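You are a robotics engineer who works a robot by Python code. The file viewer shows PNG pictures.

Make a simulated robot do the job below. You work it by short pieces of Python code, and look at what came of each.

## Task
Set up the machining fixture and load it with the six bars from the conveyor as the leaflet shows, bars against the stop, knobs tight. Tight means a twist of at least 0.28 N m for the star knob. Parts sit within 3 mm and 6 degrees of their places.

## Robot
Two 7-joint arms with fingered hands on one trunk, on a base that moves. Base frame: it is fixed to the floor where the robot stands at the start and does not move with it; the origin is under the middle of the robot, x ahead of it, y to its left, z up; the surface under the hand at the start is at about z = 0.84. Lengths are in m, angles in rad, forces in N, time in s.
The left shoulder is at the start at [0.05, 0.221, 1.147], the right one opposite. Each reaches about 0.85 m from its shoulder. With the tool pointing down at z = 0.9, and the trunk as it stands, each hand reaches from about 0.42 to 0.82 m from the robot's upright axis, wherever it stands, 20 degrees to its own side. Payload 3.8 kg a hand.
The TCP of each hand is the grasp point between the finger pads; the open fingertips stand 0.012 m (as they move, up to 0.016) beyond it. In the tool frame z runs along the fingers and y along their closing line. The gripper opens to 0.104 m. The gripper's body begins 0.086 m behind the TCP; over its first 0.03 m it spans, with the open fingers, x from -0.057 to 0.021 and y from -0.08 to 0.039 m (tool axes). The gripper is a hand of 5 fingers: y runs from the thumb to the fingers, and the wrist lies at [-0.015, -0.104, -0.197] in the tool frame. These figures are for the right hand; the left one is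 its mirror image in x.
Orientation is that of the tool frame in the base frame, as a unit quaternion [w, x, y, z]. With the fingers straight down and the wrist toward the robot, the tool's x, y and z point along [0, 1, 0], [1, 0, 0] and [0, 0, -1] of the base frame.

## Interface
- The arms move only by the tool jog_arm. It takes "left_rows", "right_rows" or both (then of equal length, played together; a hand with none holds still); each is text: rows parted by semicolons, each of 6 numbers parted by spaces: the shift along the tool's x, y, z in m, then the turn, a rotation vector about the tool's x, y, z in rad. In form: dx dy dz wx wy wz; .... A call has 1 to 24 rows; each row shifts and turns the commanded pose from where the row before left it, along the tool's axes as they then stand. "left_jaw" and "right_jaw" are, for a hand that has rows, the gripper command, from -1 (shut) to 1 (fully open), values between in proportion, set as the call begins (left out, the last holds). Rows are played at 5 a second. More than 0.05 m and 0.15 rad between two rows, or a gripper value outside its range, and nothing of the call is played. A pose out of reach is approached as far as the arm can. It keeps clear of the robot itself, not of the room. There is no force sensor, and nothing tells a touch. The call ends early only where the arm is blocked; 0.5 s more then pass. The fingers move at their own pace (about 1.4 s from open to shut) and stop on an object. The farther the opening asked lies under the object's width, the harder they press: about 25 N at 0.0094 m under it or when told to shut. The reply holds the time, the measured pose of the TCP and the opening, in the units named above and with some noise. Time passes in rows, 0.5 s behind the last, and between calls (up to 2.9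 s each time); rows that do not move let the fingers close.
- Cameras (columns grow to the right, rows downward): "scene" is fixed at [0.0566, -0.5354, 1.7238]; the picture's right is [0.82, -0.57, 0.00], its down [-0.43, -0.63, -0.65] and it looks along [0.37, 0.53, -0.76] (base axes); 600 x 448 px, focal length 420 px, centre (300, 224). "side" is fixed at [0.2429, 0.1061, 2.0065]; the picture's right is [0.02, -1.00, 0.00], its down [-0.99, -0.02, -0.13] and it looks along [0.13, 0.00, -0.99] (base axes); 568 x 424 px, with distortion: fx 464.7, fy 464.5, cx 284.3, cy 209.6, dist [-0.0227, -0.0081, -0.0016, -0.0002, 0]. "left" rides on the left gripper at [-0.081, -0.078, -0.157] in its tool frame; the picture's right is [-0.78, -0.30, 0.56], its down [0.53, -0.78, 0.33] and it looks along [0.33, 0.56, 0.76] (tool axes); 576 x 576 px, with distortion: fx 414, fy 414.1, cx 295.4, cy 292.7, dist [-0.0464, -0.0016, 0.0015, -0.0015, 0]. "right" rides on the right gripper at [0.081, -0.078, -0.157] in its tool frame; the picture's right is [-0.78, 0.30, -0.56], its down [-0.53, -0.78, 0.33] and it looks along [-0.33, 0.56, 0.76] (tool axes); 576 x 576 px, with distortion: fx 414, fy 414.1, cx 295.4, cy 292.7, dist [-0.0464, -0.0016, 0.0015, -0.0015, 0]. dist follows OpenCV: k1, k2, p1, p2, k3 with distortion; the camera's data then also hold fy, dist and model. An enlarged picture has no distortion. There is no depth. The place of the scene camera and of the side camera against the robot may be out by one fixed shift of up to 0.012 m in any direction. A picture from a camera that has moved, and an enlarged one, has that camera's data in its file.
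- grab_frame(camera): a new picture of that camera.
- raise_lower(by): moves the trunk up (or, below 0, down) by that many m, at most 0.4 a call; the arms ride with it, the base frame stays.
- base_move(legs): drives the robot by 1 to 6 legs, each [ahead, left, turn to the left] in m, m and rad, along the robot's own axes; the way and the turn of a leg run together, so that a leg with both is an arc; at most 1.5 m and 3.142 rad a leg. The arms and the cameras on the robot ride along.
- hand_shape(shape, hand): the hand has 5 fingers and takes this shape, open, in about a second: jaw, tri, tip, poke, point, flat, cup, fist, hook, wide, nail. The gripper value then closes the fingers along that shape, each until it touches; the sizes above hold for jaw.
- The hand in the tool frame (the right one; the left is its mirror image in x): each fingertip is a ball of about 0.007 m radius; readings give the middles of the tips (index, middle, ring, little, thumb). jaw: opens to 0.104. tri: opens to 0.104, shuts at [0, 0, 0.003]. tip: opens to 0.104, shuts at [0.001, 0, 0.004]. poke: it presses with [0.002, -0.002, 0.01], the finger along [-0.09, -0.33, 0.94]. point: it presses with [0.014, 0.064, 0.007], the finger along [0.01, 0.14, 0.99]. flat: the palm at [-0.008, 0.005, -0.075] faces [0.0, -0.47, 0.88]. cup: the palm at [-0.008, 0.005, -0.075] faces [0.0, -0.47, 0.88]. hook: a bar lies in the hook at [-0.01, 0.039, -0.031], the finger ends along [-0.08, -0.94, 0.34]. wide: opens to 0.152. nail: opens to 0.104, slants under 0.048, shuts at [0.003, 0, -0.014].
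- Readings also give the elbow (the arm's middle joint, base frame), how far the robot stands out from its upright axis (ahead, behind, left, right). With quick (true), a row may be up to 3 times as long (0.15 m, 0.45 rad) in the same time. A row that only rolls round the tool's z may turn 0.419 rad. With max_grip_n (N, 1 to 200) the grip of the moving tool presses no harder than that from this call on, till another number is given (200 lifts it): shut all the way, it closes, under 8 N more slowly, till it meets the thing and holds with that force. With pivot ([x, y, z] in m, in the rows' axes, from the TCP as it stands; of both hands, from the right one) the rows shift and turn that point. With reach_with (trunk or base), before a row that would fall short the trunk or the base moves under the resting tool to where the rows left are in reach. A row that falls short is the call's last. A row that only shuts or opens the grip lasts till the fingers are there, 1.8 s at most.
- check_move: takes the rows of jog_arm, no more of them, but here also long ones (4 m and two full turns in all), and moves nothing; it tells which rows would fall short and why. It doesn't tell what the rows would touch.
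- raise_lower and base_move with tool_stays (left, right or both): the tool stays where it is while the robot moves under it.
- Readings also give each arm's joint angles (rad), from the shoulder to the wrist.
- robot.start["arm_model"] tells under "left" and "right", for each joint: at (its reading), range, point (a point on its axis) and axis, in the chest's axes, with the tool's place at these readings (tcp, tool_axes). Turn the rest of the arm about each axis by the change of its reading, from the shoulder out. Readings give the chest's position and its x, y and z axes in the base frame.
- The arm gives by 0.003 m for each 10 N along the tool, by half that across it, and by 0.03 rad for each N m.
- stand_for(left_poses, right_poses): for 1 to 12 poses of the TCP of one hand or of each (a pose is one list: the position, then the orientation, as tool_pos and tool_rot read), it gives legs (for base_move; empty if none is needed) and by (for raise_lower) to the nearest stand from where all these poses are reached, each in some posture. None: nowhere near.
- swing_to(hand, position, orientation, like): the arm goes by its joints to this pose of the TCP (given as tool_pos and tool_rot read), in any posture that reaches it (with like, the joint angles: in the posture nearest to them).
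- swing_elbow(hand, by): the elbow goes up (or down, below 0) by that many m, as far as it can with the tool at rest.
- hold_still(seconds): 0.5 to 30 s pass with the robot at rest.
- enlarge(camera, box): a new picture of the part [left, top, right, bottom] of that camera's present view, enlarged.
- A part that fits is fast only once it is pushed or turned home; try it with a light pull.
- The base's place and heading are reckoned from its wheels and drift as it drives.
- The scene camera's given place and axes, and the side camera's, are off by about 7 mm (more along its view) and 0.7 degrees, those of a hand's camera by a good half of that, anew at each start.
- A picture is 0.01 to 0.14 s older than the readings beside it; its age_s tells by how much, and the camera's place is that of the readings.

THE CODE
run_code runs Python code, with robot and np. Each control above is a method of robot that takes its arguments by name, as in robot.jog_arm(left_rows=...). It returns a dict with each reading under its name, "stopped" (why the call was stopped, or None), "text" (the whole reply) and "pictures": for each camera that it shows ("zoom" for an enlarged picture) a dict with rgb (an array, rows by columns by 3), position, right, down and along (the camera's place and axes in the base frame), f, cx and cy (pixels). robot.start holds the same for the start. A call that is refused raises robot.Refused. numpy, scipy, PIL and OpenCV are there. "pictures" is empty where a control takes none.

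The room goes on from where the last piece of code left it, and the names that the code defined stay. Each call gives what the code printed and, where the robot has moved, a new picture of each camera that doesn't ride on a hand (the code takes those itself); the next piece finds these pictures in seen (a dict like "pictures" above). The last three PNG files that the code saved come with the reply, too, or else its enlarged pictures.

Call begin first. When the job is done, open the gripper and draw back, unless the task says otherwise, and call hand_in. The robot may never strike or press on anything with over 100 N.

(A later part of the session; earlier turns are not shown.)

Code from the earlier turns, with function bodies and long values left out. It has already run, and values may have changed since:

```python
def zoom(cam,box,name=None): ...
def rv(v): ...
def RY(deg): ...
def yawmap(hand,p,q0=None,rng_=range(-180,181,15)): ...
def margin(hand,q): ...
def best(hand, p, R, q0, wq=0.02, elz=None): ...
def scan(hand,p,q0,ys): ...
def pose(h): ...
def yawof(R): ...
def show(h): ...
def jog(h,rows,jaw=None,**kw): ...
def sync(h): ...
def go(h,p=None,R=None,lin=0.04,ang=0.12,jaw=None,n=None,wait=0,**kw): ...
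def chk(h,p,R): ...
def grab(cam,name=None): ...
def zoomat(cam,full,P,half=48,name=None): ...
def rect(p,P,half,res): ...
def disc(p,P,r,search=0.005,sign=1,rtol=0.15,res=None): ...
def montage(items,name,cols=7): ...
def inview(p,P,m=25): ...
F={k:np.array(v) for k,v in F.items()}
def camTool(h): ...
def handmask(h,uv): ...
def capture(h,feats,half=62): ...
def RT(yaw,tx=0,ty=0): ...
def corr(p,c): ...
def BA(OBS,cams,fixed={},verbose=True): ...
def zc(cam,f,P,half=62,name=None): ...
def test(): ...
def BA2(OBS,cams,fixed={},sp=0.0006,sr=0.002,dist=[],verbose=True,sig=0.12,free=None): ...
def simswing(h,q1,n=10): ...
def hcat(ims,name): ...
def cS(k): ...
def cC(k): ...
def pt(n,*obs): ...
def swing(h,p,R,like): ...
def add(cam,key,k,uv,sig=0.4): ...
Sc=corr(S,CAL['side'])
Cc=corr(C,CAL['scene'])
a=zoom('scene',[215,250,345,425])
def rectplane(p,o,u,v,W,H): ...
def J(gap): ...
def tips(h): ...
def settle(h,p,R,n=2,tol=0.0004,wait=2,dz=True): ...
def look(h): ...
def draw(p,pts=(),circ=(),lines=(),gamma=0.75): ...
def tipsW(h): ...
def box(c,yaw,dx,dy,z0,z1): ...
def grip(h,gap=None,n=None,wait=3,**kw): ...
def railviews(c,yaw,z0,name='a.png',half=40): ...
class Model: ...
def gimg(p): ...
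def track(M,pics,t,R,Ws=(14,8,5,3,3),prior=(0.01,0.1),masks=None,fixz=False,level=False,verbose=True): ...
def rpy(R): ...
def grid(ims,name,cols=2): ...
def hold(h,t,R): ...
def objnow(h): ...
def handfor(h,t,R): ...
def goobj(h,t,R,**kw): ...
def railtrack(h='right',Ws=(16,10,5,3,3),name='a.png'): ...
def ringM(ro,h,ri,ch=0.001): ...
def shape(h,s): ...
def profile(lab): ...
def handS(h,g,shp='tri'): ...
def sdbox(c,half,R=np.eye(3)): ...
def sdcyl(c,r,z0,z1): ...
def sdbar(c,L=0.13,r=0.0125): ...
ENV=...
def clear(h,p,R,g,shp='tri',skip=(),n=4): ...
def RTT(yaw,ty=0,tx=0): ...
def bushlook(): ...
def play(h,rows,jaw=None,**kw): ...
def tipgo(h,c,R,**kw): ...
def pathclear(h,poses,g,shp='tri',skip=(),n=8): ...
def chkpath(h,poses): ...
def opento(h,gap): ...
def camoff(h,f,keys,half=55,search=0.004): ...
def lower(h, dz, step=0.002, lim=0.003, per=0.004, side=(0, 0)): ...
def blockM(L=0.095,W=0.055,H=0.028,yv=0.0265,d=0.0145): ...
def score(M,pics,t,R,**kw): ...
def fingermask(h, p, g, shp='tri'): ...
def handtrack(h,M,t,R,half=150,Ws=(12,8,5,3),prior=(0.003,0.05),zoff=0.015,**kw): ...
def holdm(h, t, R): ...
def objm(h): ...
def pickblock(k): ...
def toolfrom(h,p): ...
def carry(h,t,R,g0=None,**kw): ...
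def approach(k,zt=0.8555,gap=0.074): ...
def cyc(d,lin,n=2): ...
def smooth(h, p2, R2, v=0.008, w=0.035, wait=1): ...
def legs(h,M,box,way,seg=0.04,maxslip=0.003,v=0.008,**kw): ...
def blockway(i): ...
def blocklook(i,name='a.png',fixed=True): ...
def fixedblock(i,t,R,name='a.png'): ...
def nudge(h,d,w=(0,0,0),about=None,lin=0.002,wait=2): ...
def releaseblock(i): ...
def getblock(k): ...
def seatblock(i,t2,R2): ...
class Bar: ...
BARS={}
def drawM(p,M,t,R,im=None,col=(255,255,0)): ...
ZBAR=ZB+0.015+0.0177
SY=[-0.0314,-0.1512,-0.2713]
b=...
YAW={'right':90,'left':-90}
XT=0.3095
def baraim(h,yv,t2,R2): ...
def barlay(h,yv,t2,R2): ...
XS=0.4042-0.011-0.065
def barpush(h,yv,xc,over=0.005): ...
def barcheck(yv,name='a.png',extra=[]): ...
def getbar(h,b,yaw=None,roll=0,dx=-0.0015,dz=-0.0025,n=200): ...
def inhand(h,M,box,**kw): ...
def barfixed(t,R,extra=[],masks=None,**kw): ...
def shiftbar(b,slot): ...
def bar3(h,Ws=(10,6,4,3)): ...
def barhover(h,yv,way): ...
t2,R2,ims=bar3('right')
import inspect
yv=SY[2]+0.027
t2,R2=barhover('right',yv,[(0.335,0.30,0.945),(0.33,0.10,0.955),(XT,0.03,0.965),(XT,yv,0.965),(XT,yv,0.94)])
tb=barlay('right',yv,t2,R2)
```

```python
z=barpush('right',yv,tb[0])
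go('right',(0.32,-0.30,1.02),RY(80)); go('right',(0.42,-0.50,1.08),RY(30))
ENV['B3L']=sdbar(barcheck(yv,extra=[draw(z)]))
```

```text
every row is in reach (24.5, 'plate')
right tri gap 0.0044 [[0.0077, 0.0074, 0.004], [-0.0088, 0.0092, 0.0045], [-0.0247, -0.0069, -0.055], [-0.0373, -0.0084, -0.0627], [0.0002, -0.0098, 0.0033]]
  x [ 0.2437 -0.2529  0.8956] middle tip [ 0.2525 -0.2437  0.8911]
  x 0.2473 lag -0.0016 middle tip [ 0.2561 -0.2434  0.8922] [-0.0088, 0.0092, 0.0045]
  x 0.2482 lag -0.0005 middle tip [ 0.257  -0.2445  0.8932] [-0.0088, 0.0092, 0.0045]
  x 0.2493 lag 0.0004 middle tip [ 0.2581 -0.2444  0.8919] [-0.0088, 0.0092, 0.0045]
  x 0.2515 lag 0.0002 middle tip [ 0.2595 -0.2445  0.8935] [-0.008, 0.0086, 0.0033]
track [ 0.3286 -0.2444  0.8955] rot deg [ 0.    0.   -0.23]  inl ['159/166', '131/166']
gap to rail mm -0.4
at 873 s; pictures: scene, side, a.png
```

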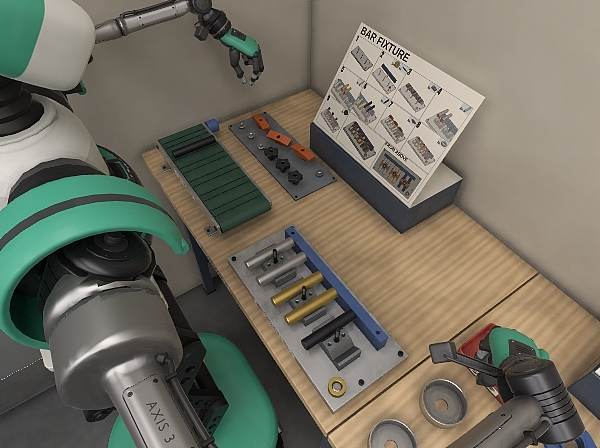

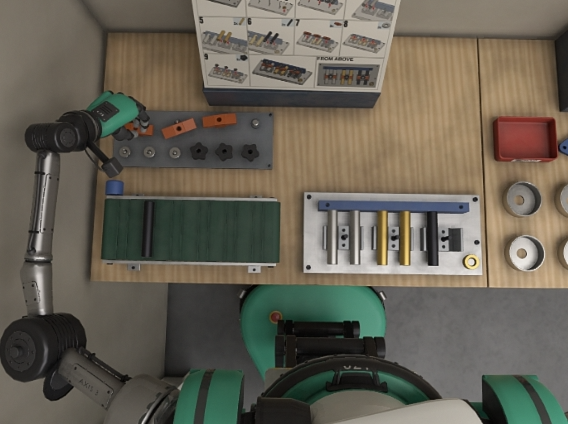

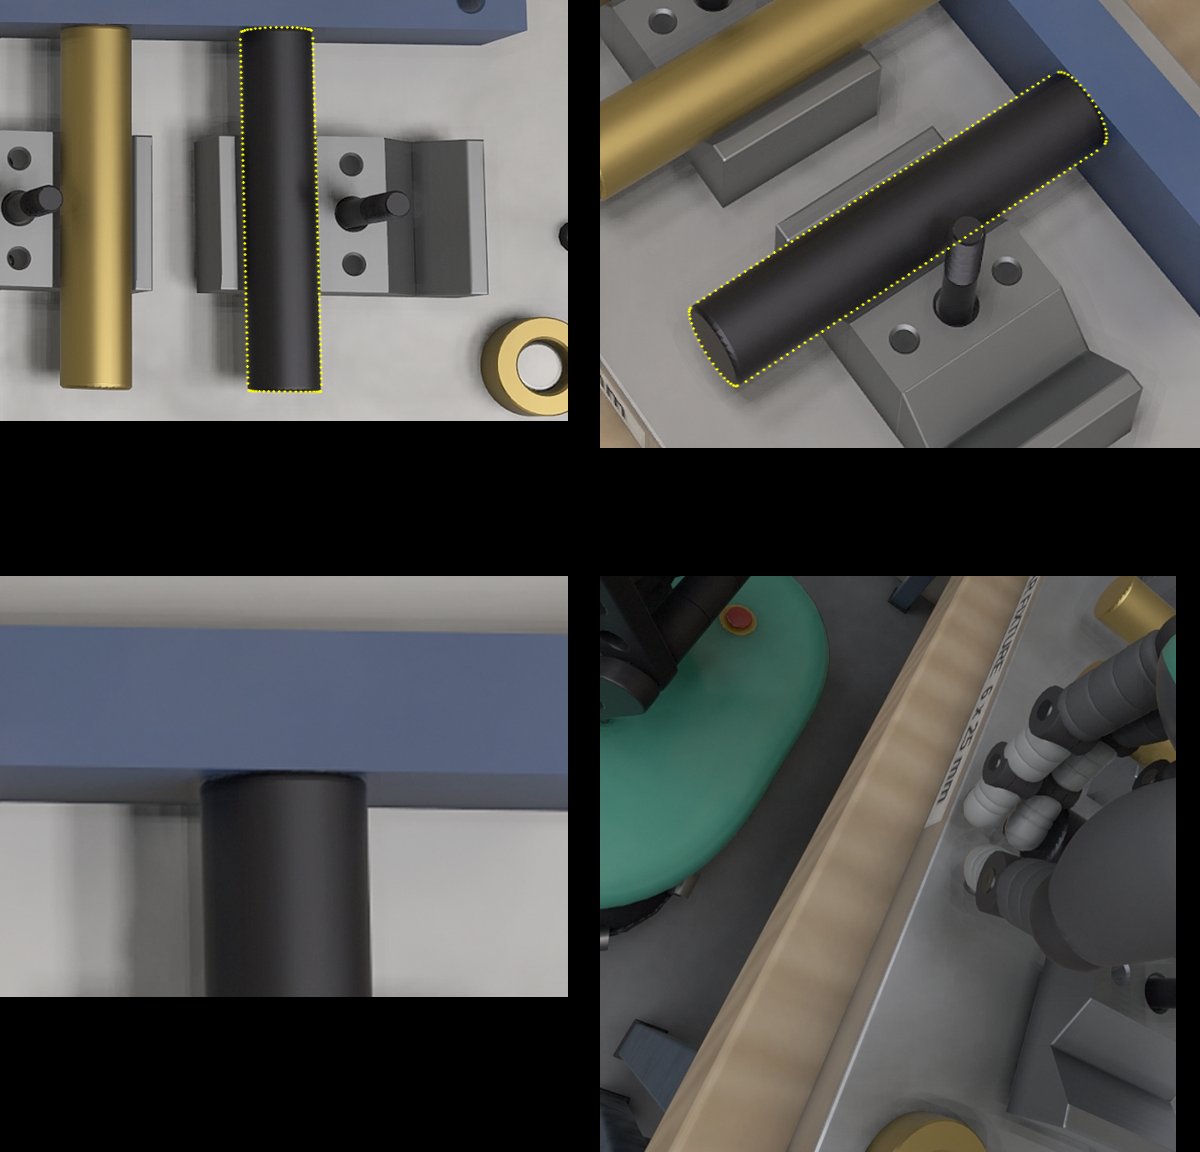

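```python
print(BARS, YAW)
t2,R2,ims=barfixed(BARS[2].copy(),np.eye(3),level=True); hcat(ims,'a.png')
yv=SY[2]-0.027
print(chkpath('left',[((0.44,0.34,1.05),RY(0)),((0.40,0.34,1.04),RY(-80)),((0.336,0.365,0.962),RY(-90)),((0.33,0.12,0.962),RY(-90)),((XT,0.03,0.965),RY(-90)),((XT,yv,0.965),RY(-90)),((XT,yv,0.90),RY(-90)),((0.222,yv+0.009,0.934),RY(-90)),((0.222,yv+0.009,0.8975),RY(-90)),((0.252,yv+0.009,0.8975),RY(-90))]))
for yaw,roll in [(90,0),(-90,0),(-90,8),(-90,-8)]:
    Rg=rv([np.radians(roll),0,0])@RY(yaw); print(yaw,roll,clear('left',BARS[2]+[0,0,0.001],Rg,0.039,skip=('bar2',)))
print(list(ENV))
```

```text
{1: array([0.3386, 0.493 , 0.923 ]), 2: array([0.3388, 0.4293, 0.923 ]), 3: array([0.3384, 0.3652, 0.923 ]), 4: array([0.3387, 0.3016, 0.923 ]), 5: array([0.3384, 0.2377, 0.923 ]), 6: array([0.3383, 0.1738, 0.923 ]), 7: array([0.3398, 0.3654, 0.923 ])} {'right': 90, 'left': -90}
track [0.3389 0.4297 0.9223] rot deg [ 0.    0.   -0.26]  inl ['90/166', '153/166']
every row is in reach
90 0 [(2.0, 'conv'), (71.0, 'table'), (109.0, 'wall'), (165.8, 'tray')]
-90 0 [(2.0, 'conv'), (9.7, 'wall'), (71.0, 'table'), (164.3, 'tray')]
-90 8 [(-1.6, 'conv'), (38.2, 'wall'), (67.4, 'table'), (162.9, 'tray')]
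-90 -8 [(-16.7, 'wall'), (-1.3, 'conv'), (67.7, 'table'), (165.2, 'tray')]
['table', 'wall', 'lbox', 'plate', 'rail', 'tray', 'st1', 'st2', 'st3', 'k1', 'k2', 'k3', 'w1', 'w2', 'w3', 'c1', 'c2', 'c3', 'leaflet', 'b1', 'b2', 'b3', 'conv', 'bush', 'bar2', 'B1L', 'B1R', 'B2L', 'B2R', 'B3L']
at 873 s; pictures: scene, side, a.png
```

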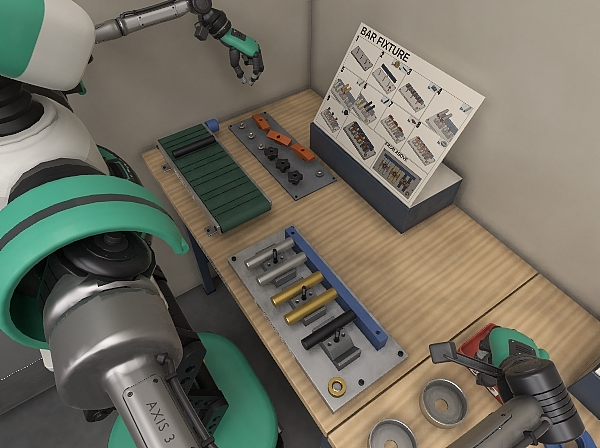

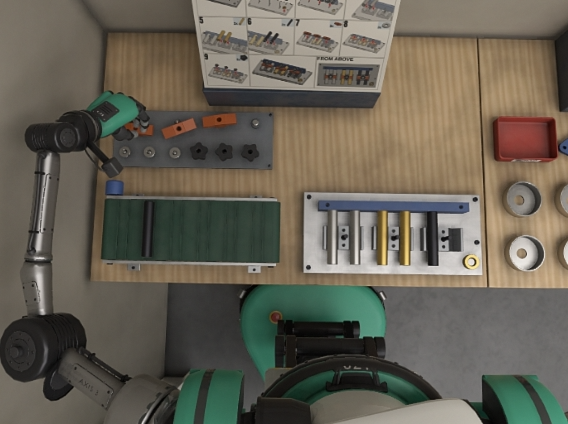

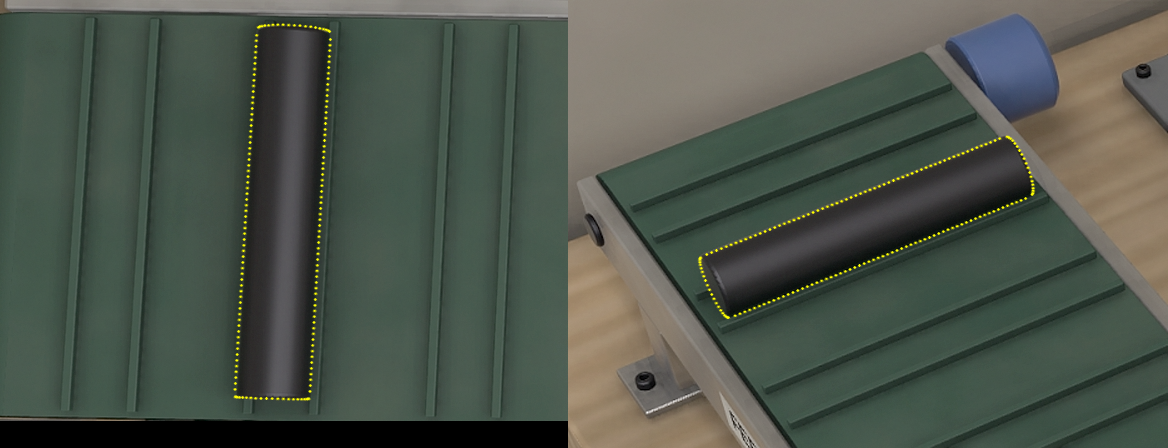

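```python
way=[((0.44,0.40,1.06),RY(20)),((0.36,0.42,1.03),RY(85)),(BARS[2]+[0,0,0.10],RY(90)),(BARS[2]+[0,0,0.0],RY(90))]
c=chkpath('left',way); print(c, pathclear('left',way[:3],0.039)); assert c.startswith('every')
go('left',*way[0],jaw=J(0.039),max_grip_n=200); go('left',*way[1]); show('left')
getbar('left',2,yaw=90,dx=0)
```

```text
every row is in reach (79.6, 'bar2')
left [0.3592 0.4202 1.0296] yaw 85.07 tilt 0.12 0.22 gap 0.0373 q [ 0.5   1.35 -0.78  2.11  0.72 -1.81  2.15] t 877.2
track [0.3392 0.4297 0.923 ] rot deg [-0.   -0.   -1.18]  inl ['60/110']
seen off [0.0004 0.0004 0.    ]
left [0.3382 0.4288 0.924 ] yaw 89.89 tilt -0.23 -0.34 gap 0.0373 q [ 0.38  1.26 -0.93  1.96  0.58 -1.64  2.31] t 882.6
left tri gap 0.0192 [[-0.0081, 0.0176, 0.0047], [0.0094, 0.0181, 0.0027], [0.0249, -0.0049, -0.0655], [0.0366, -0.0057, -0.0703], [0.0, -0.0171, 0.0014]]
   in hand [-0.73  0.69  1.4 ] [0.   0.   0.47] gap 0.0192
   in hand [-0.66  0.91  0.73] [-0.   -0.3  -0.32] gap 0.0187
track [0.3381 0.4308 0.9325] rot deg [ 0.04 -0.15 -0.44]  inl ['73/79']
   in hand [-0.5   0.91  0.96] [ 0.   -0.03  0.31] gap 0.0187
left tri gap 0.0187 [[-0.0081, 0.0176, 0.0047], [0.0094, 0.0181, 0.0027], [0.0258, -0.0055, -0.0668], [0.0367, -0.005, -0.0702], [-0.0001, -0.0166, 0.0033]]
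at 890 s; pictures: scene, side, a.png
```

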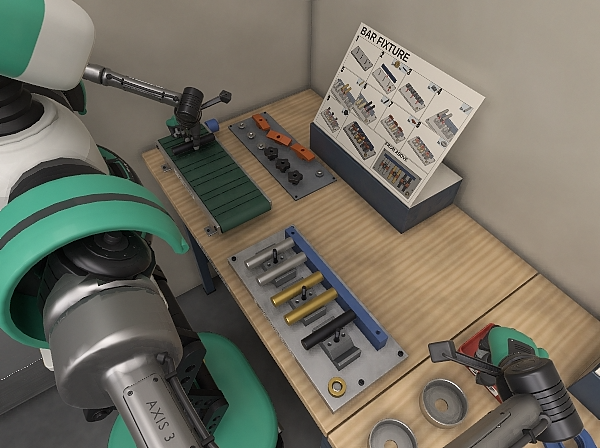

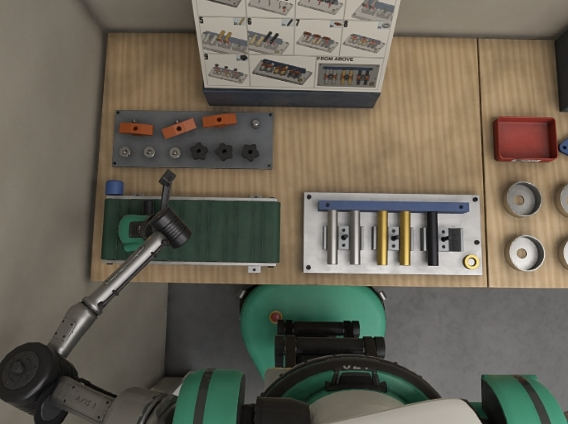

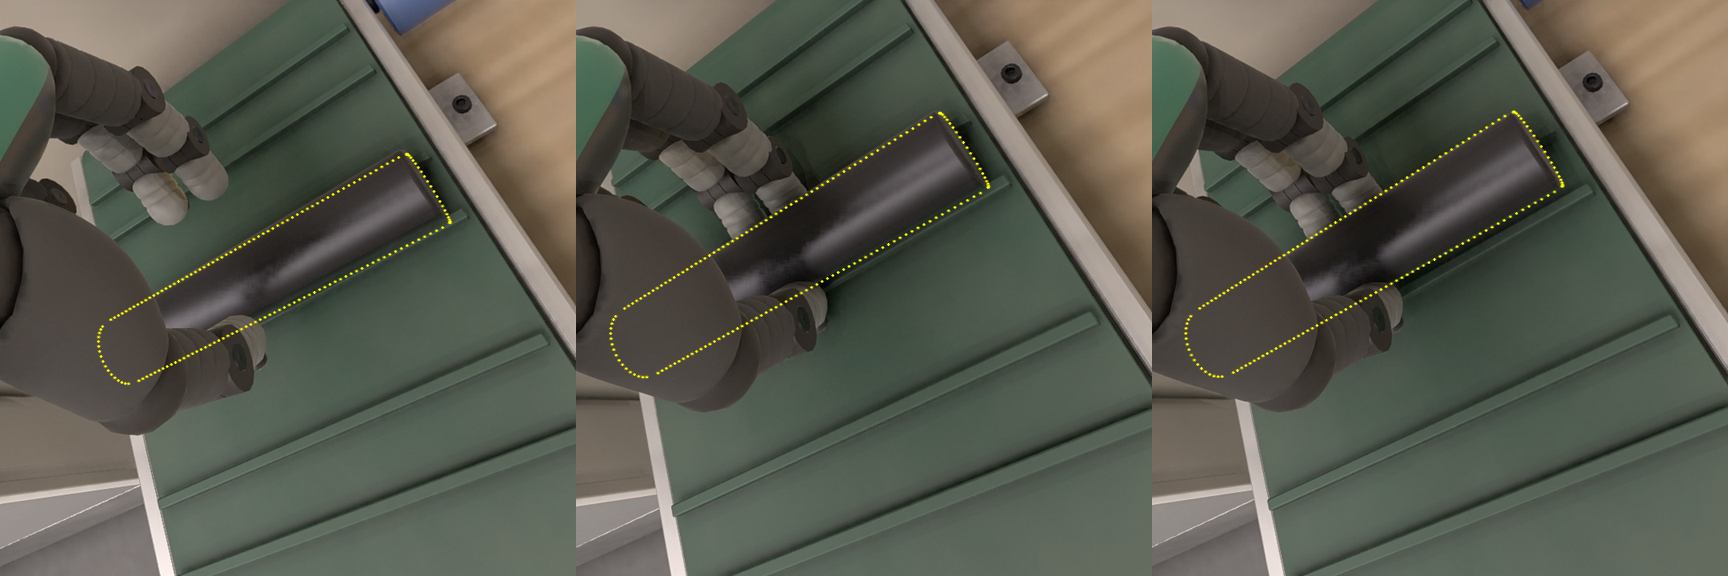

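```python
ims=shiftbar(2,3)
go('left',(0.44,0.34,1.05),RY(0)); 
t2,R2,i2=barfixed(BARS[3].copy(),np.eye(3),level=True); BARS[7]=np.r_[t2[:2],0.923]
go('left',(0.40,0.34,1.04),RY(-80)); show('left')
grid(ims+i2,'a.png')
```

```text
in hand [-0.54  0.93 -0.11] [ 0.   -0.07 -0.12] gap 0.0179
   in hand [-0.74  0.24  1.23] [-0.    0.53  1.07] gap 0.018
track [0.34   0.366  0.9342] rot deg [ 0.01 -0.15 -0.76]  inl ['55/80']
   in hand [-1.25  0.12 -1.19] [ 0.   -0.37 -0.81] gap 0.0184
left [0.3398 0.3636 0.9341] yaw 89.89 tilt -0.23 -0.23 gap 0.0184 q [ 0.44  1.13 -0.96  2.03  0.55 -1.82  2.38] t 896.2
  down 0.0050 z 0.9278 lag -0.0013 gap 0.0187 [0.3394 0.3639]
  down 0.0100 z 0.9242 lag 0.0001 gap 0.0188 [0.3392 0.3634]
left tri gap 0.0387 [[-0.008, 0.0265, 0.005], [0.0094, 0.0262, 0.0032], [0.0251, -0.0067, -0.0561], [0.0358, -0.0081, -0.0621], [0.0003, -0.0263, 0.0032]]
track [0.3381 0.3652 0.9227] rot deg [-0.    0.    0.01]  inl ['85/166', '154/166']
left [0.4001 0.3371 1.0399] yaw -80.13 tilt 0.00 0.00 gap 0.0387 q [ 0.67  1.36 -0.85  1.68  2.01 -1.18 -1.3 ] t 909.2
at 909 s; pictures: scene, side, a.png
```

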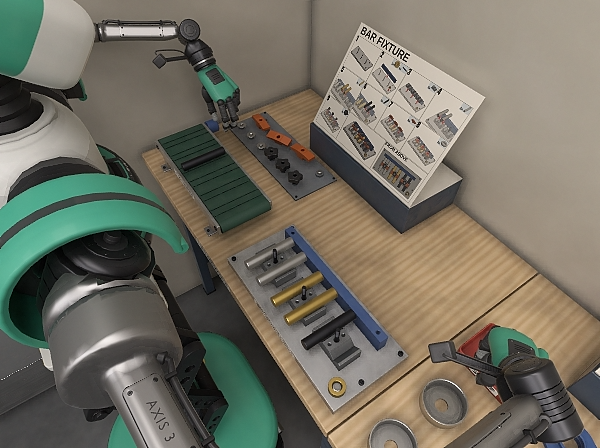

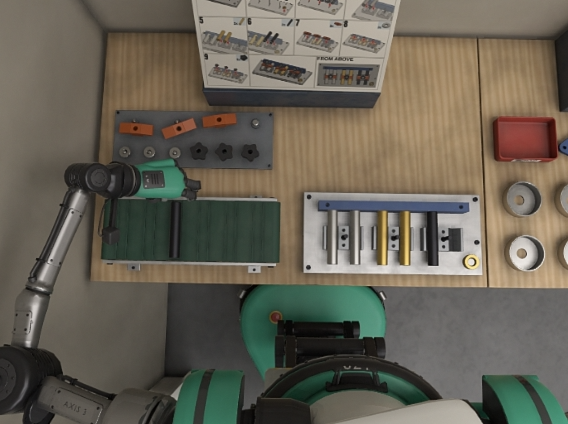

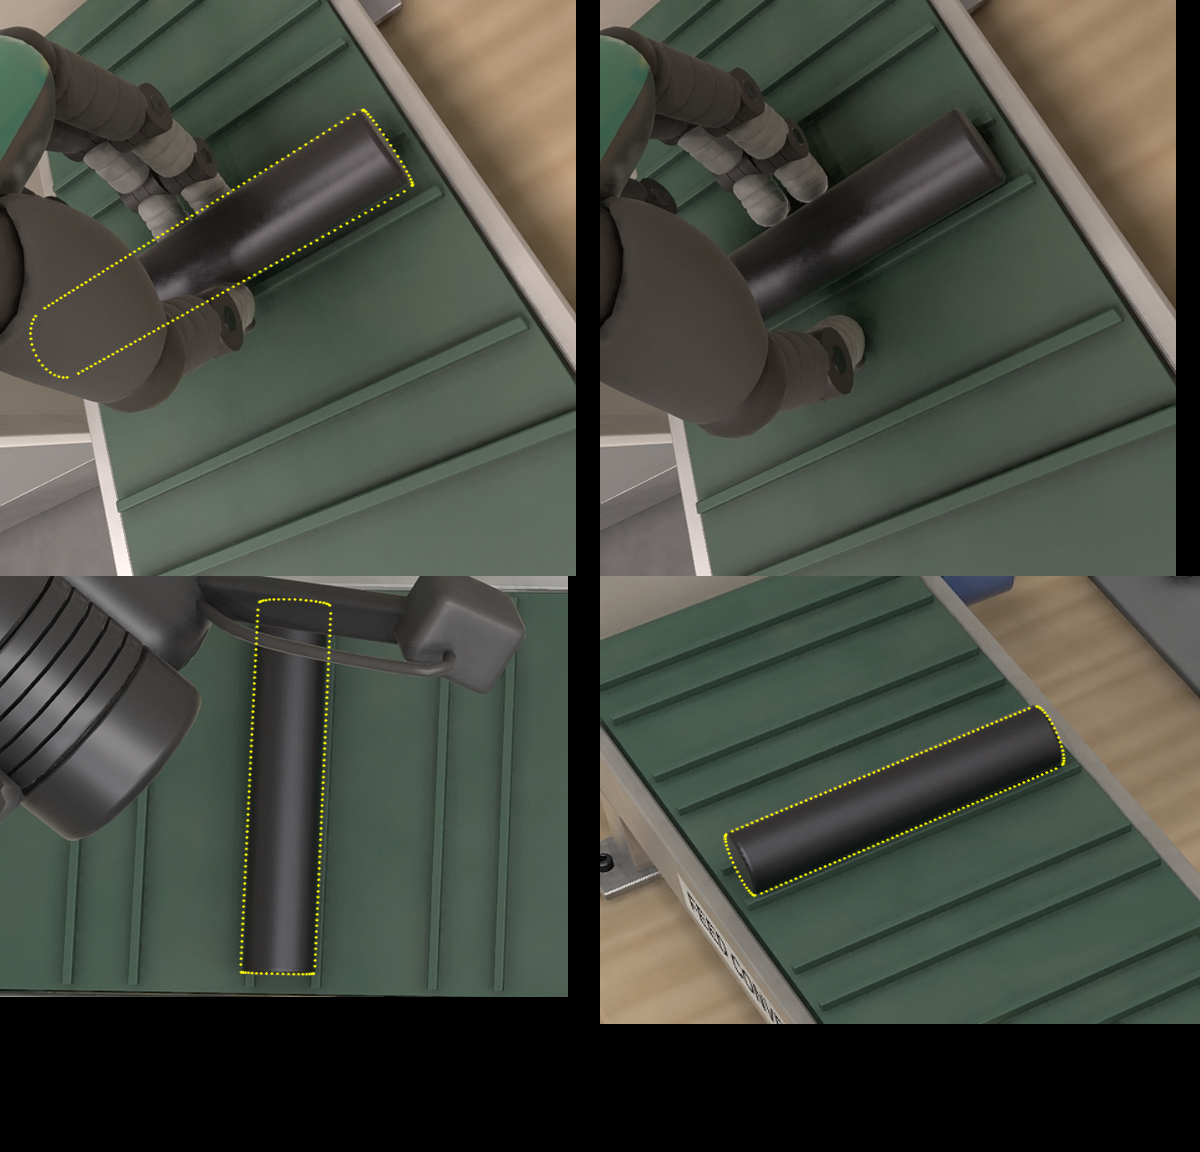

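```python
getbar('left',7,dz=-0.003)
```

```text
track [0.3374 0.3672 0.923 ] rot deg [ 0.   -0.    0.76]  inl ['97/109']
seen off [-0.0007  0.002   0.    ]
left [0.3346 0.3676 0.9246] yaw -90.23 tilt 0.11 -0.11 gap 0.0392 q [ 0.44  1.36 -0.94  1.58  2.09 -1.08 -1.73] t 914.6
left tri gap 0.019 [[-0.0089, 0.0181, 0.0036], [0.0076, 0.0177, 0.0033], [0.025, -0.0054, -0.0651], [0.0373, -0.0058, -0.0706], [-0.0015, -0.015, 0.0021]]
   in hand [ 0.51  1.68 -0.9 ] [-0.    0.    1.18] gap 0.019
   in hand [0.82 1.89 0.55] [ 0.01 -0.45 -0.6 ] gap 0.0189
track [0.3371 0.3659 0.9312] rot deg [-0.1   1.05  0.  ]  inl ['58/78']
   in hand [0.57 1.34 0.77] [ 0.01 -0.51 -0.6 ] gap 0.0189
left tri gap 0.0189 [[-0.0089, 0.0181, 0.0036], [0.009, 0.0183, 0.0041], [0.0255, -0.0039, -0.0653], [0.0373, -0.0058, -0.0706], [-0.001, -0.0161, 0.0021]]
at 922 s; pictures: scene, side, a.png
```

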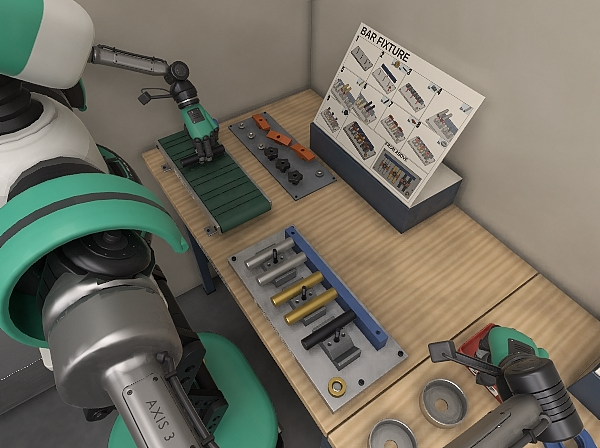

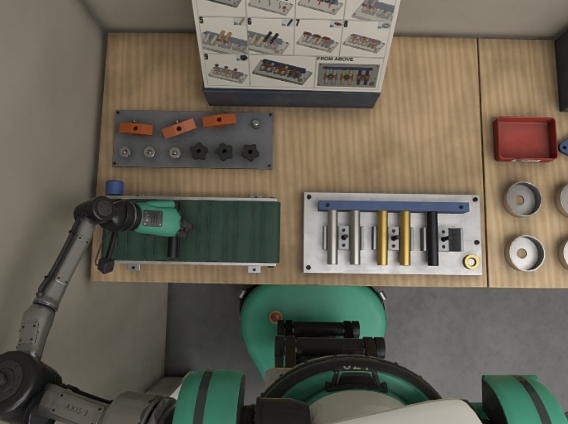

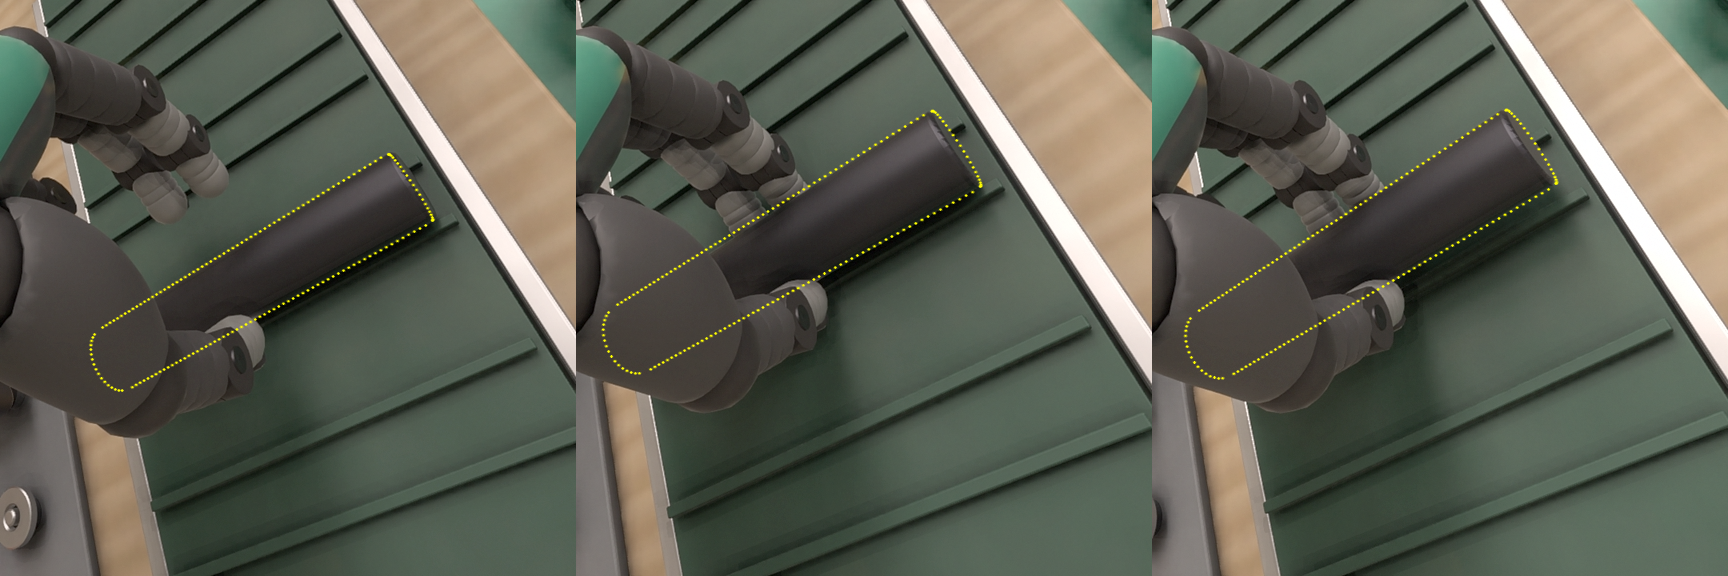

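```python
ENV.pop('bar2',None)
yv=SY[2]-0.027
way=[(0.336,0.365,0.962),(0.33,0.12,0.962),(XT,0.03,0.965),(XT,yv,0.965),(XT,yv,0.94)]
c=chkpath('left',[(w,RY(-90)) for w in way]+[((XT,yv,0.90),RY(-90))]); print(c); assert c.startswith('every')
t2,R2=barhover('left',yv,way)
```

```text
every row is in reach
0.0189 0.0185 0.0183 0.0181 0.0186 0.0181 0.0184 0.0184 0.0177 bar [ 0.3103 -0.3014  0.9182] [-2.8   4.56 -2.46] inliers [110, 193, 193, 190, 190] in hand [1.8 1.5 0.6]
left [ 0.3085 -0.2999  0.9188] yaw -90.23 tilt 0.00 0.00 gap 0.0177 q [ 0.9  -0.28 -1.52  1.03  1.08 -0.82 -0.33] t 948.9
thumb [ 0.3097 -0.2836  0.9165] V y -0.2983
at 949 s; pictures: scene, side, a.png
```

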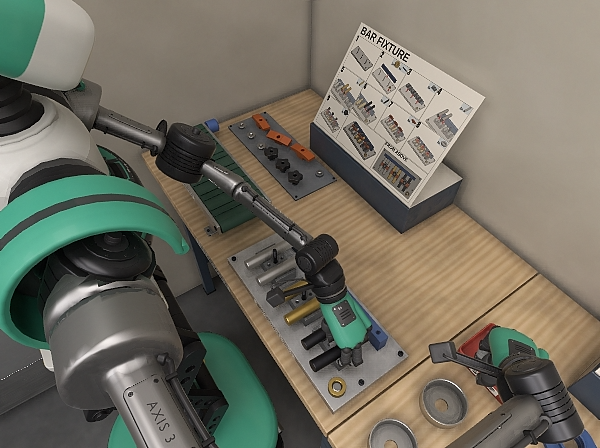

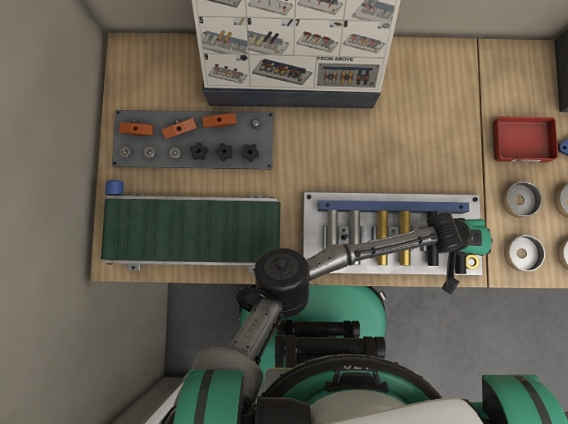

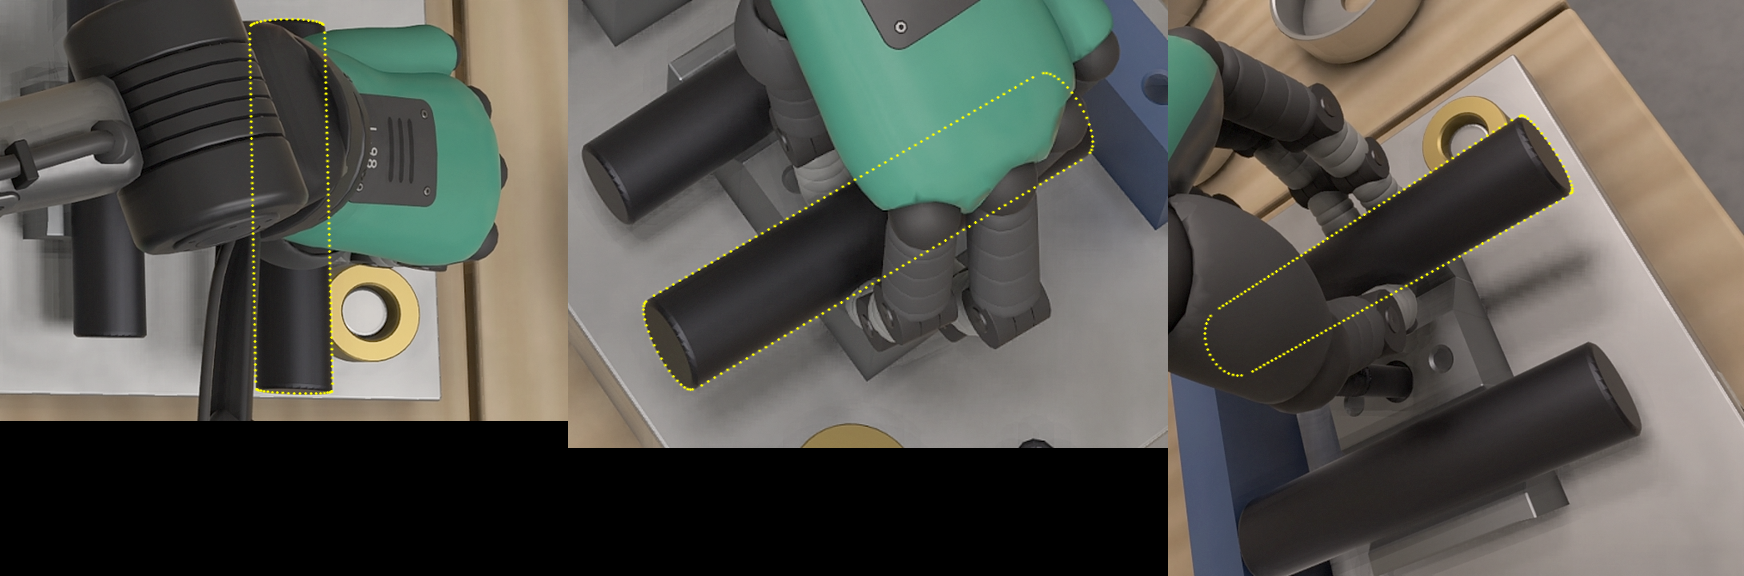

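```python
tips('left'); t2,R2,ims=bar3('left'); hcat(ims,'a.png')
```

```text
left tri gap 0.0177 [[-0.0091, 0.0165, 0.0041], [0.0082, 0.0183, 0.0033], [0.0255, -0.0039, -0.0653], [0.0373, -0.0058, -0.0706], [0.0011, -0.0163, 0.0023]]
bar [ 0.3103 -0.3014  0.9182] [-2.21  4.54 -2.48] inliers [108, 192, 193, 191, 191] in hand [1.8 1.5 0.6]
at 949 s; pictures: a.png
```

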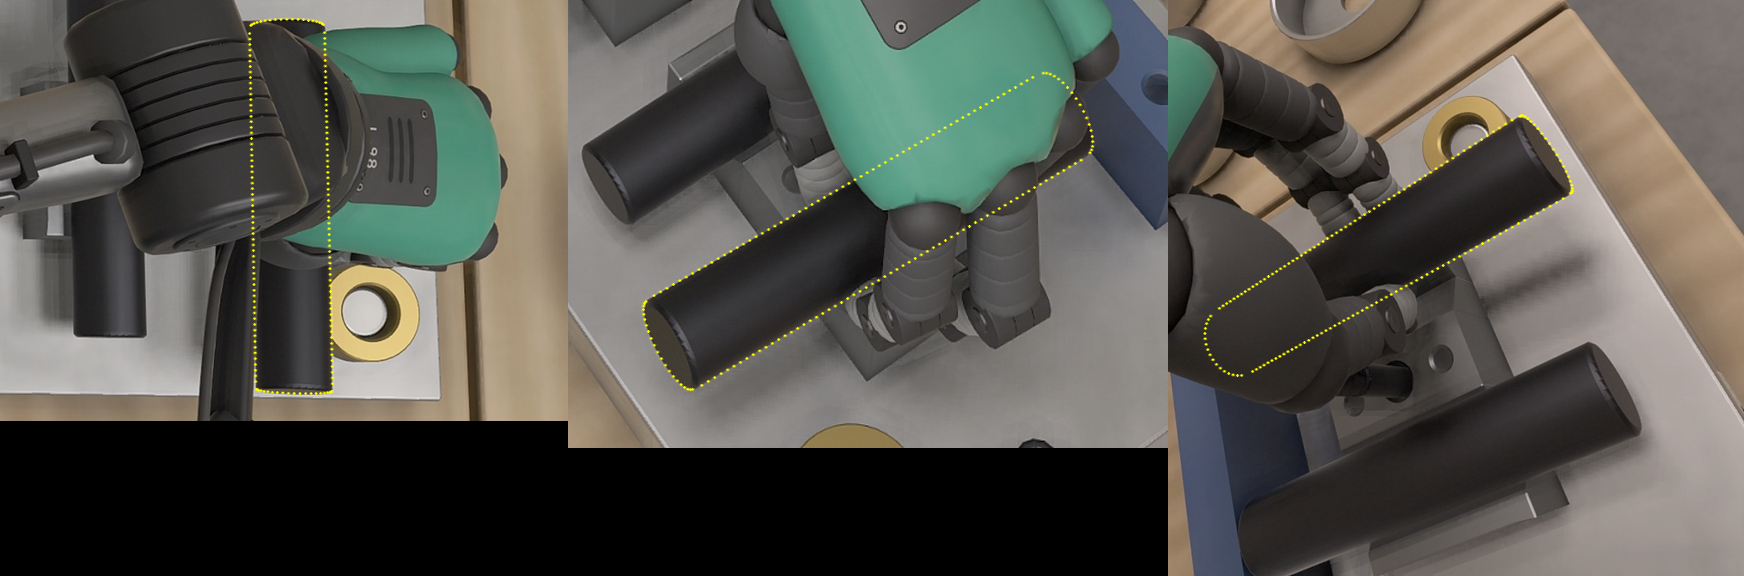

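```python
tb=barlay('left',yv,t2,R2); print(tb)
```

```text
down 0.0080 z 0.9098 lag -0.0005 gap 0.0182 [ 0.3086 -0.2979]
  down 0.0113 z 0.9072 lag 0.0002 gap 0.0181 [ 0.3103 -0.2975]
  down 0.0020 z 0.9034 lag -0.0018 gap 0.0181 [ 0.309  -0.2984]
  down 0.0040 z 0.9035 lag 0.0003 gap 0.0181 [ 0.308  -0.2982]
  down 0.0060 z 0.9035 lag 0.0023 gap 0.0178 [ 0.308  -0.2984]
track [ 0.31   -0.2989  0.9087] rot deg [-2.48  4.84 -0.07]  inl ['25/75']
   in hand [ 0.42  0.45 -3.98] [ 0.06 -0.32 -0.59] gap 0.0178
left [ 0.308  -0.2984  0.9035] yaw -88.40 tilt -0.12 0.23 gap 0.0178 q [ 0.87 -0.28 -1.52  1.01  1.06 -0.79 -0.31] t 954.4
left tri gap 0.0286 [[-0.009, 0.02, 0.0034], [0.009, 0.0194, 0.0027], [0.0253, -0.0055, -0.0583], [0.0355, -0.0079, -0.0641], [0.0003, -0.0191, 0.002]]
left tri gap 0.0339 [[-0.0084, 0.0235, 0.0043], [0.0093, 0.0235, 0.0037], [0.0251, -0.0071, -0.0557], [0.0358, -0.0079, -0.0621], [-0.0001, -0.0272, 0.0027]]
track [ 0.3099 -0.2981  0.8951] rot deg [ 0.    0.   -0.21]  inl ['61/166', '96/166']
[ 0.3099 -0.2981  0.8951]
at 960 s; pictures: scene, side, a.png
```

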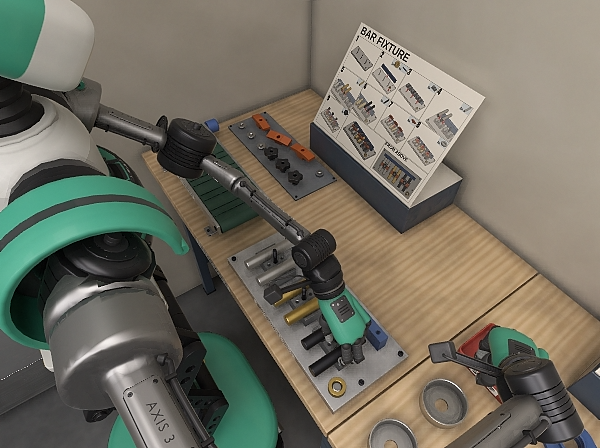

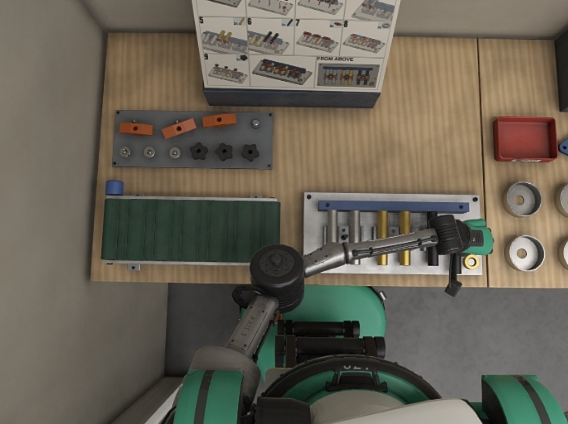

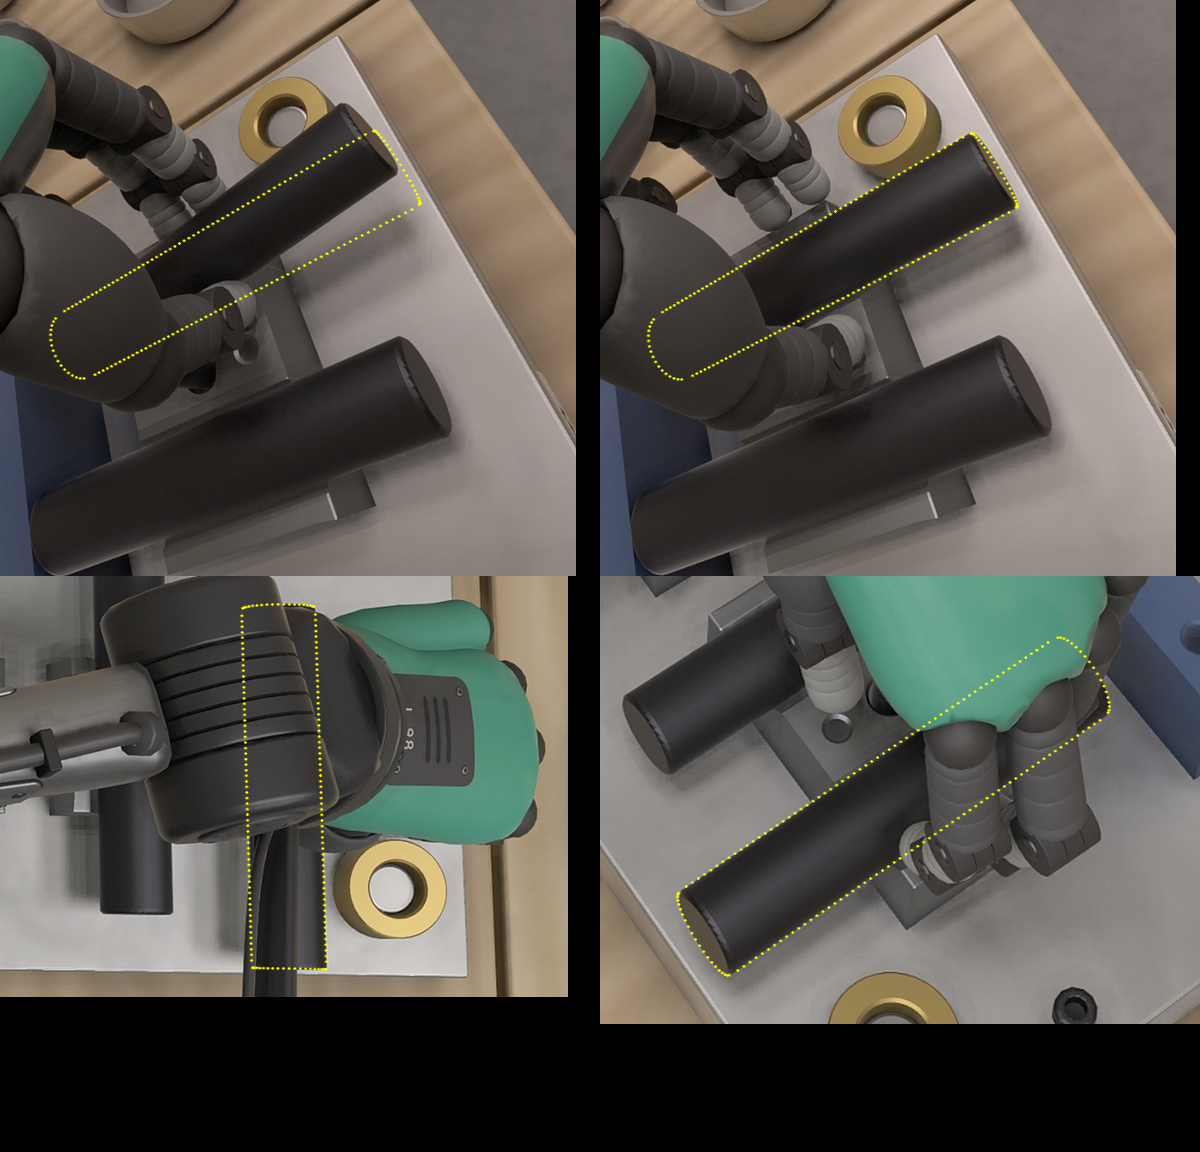

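```python
z=barpush('left',yv,tb[0])
go('left',(0.30,-0.10,1.02),RY(-85)); go('left',(0.36,0.22,1.05),RY(-70)); show('left')
ENV['B3R']=sdbar(barcheck(yv,extra=[draw(z)]))
for i in range(3):
    for s in (1,-1):
        t2,R2,_=barfixed(np.array([XS,SY[i]+s*0.027,ZBAR]),np.eye(3),level=True)
```

```text
every row is in reach (12.8, 'B3L')
left tri gap 0.0033 [[-0.008, 0.0085, 0.0045], [0.0097, 0.009, 0.0041], [0.0255, -0.0068, -0.0552], [0.0358, -0.0079, -0.0621], [0.0005, -0.0101, 0.0032]]
  x [ 0.2436 -0.2908  0.8972] middle tip [ 0.2532 -0.2998  0.893 ]
  x 0.2459 lag -0.0003 middle tip [ 0.2539 -0.2991  0.8937] [0.0081, 0.0085, 0.0045]
  x 0.2476 lag 0.0000 middle tip [ 0.2561 -0.2993  0.8913] [0.0086, 0.0087, 0.0042]
  x 0.2499 lag -0.0003 middle tip [ 0.2584 -0.3001  0.8923] [0.0086, 0.0087, 0.0042]
  x 0.2518 lag -0.0002 middle tip [ 0.2603 -0.2992  0.8925] [0.0086, 0.0087, 0.0042]
left [0.3587 0.2166 1.0504] yaw -69.96 tilt 0.07 0.25 gap 0.0044 q [ 0.85  1.42 -1.11  2.12  1.76 -0.87 -0.7 ] t 978.2
track [ 0.3286 -0.2983  0.8954] rot deg [ 0.    0.   -0.19]  inl ['135/166', '147/166']
gap to rail mm -0.4
track [ 0.3286 -0.0045  0.8952] rot deg [ 0.    0.   -0.26]  inl ['130/166', '146/166']
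track [ 0.3286 -0.0583  0.8949] rot deg [ 0.    0.   -0.27]  inl ['124/166', '130/166']
track [ 0.3285 -0.1241  0.8948] rot deg [ 0.    0.   -1.18]  inl ['143/166', '147/166']
track [ 0.3284 -0.1781  0.8949] rot deg [ 0.    0.   -1.18]  inl ['139/166', '158/166']
track [ 0.3286 -0.2444  0.8955] rot deg [ 0.    0.   -0.22]  inl ['158/166', '143/166']
track [ 0.3286 -0.2983  0.8954] rot deg [ 0.    0.   -0.19]  inl ['135/166', '143/166']
at 978 s; pictures: scene, side, a.png
```

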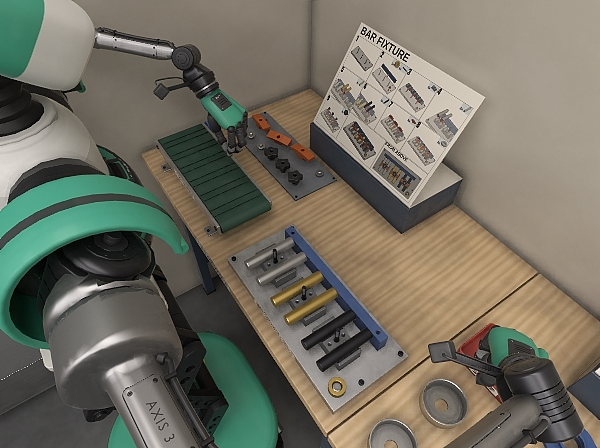

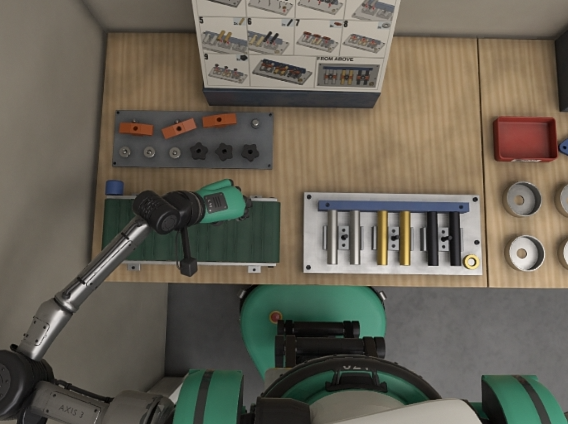

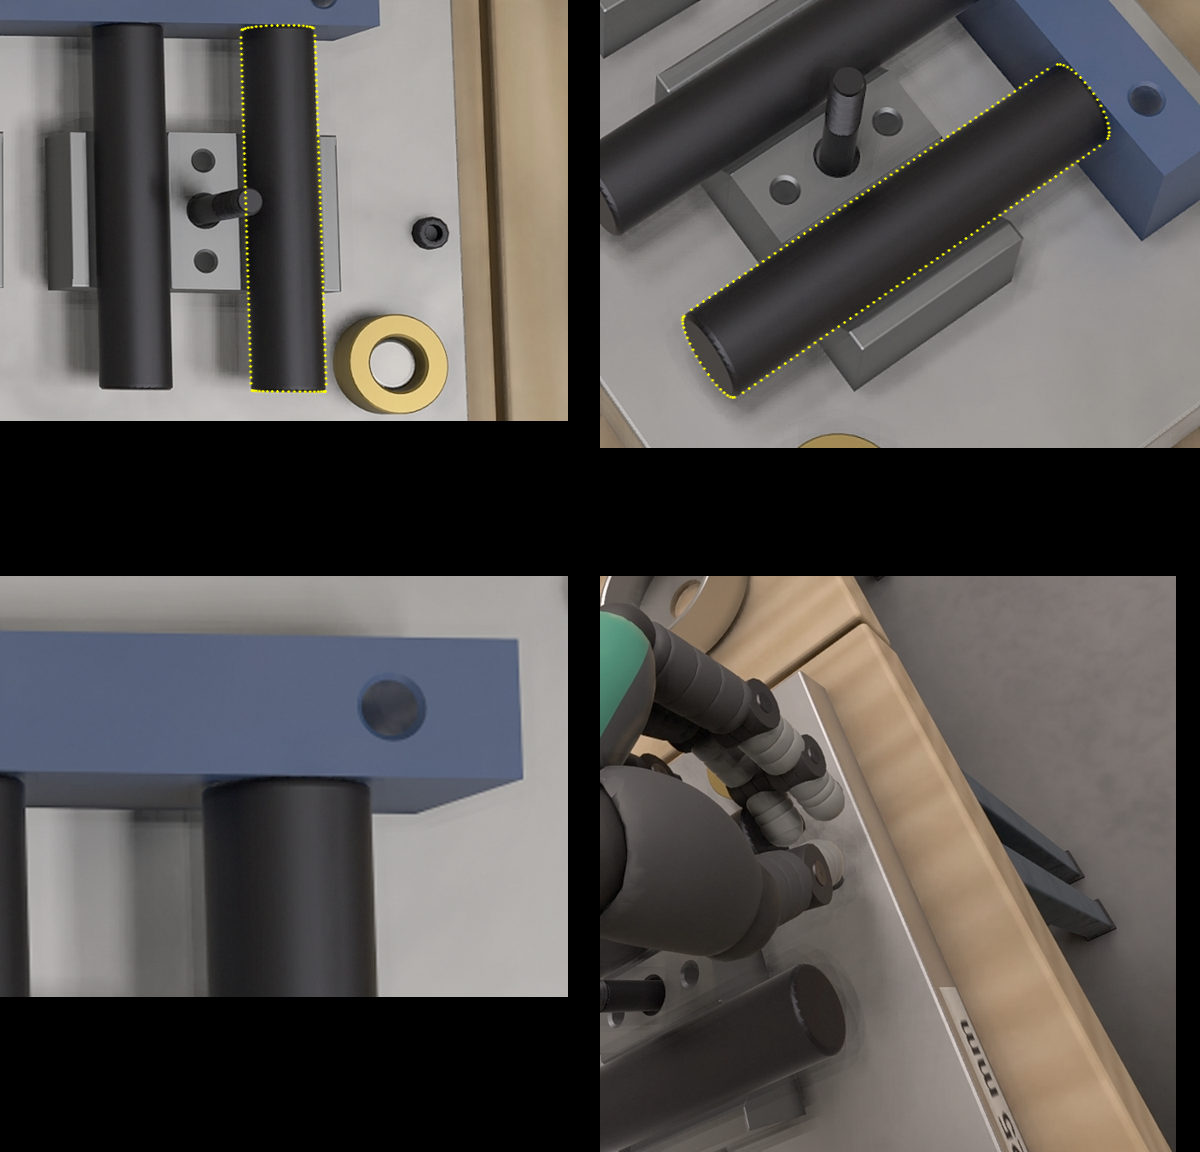

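```python
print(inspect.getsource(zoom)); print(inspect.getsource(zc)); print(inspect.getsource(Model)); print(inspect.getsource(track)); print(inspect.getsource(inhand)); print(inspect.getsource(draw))
a=[draw(zoom('side',[195,20,295,95])),draw(zoom('side',[290,20,390,95])),draw(zoom('scene',[325,85,405,165])),draw(zoom('scene',[370,110,450,200]))]
grid(a,'a.png')
b=[]
for k in ('c1','c2','c3'):
    b.append(draw(zc('side',Sc,F[k],24)))
hcat(b,'b.png')
b=[]
for k in ('c1','c2','c3'):
    b.append(draw(zc('scene',Cc,F[k],20)))
hcat(b,'c.png')
```

```text
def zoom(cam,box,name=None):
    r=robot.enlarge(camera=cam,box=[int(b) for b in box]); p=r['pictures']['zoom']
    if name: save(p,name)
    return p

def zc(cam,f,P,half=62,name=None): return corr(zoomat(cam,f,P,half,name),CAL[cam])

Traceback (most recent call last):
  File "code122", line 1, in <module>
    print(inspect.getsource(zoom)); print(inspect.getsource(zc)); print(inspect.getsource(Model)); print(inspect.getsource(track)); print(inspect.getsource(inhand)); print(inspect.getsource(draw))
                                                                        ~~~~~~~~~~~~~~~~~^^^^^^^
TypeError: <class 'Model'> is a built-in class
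at 978 s; pictures: none, as the robot has not moved
```

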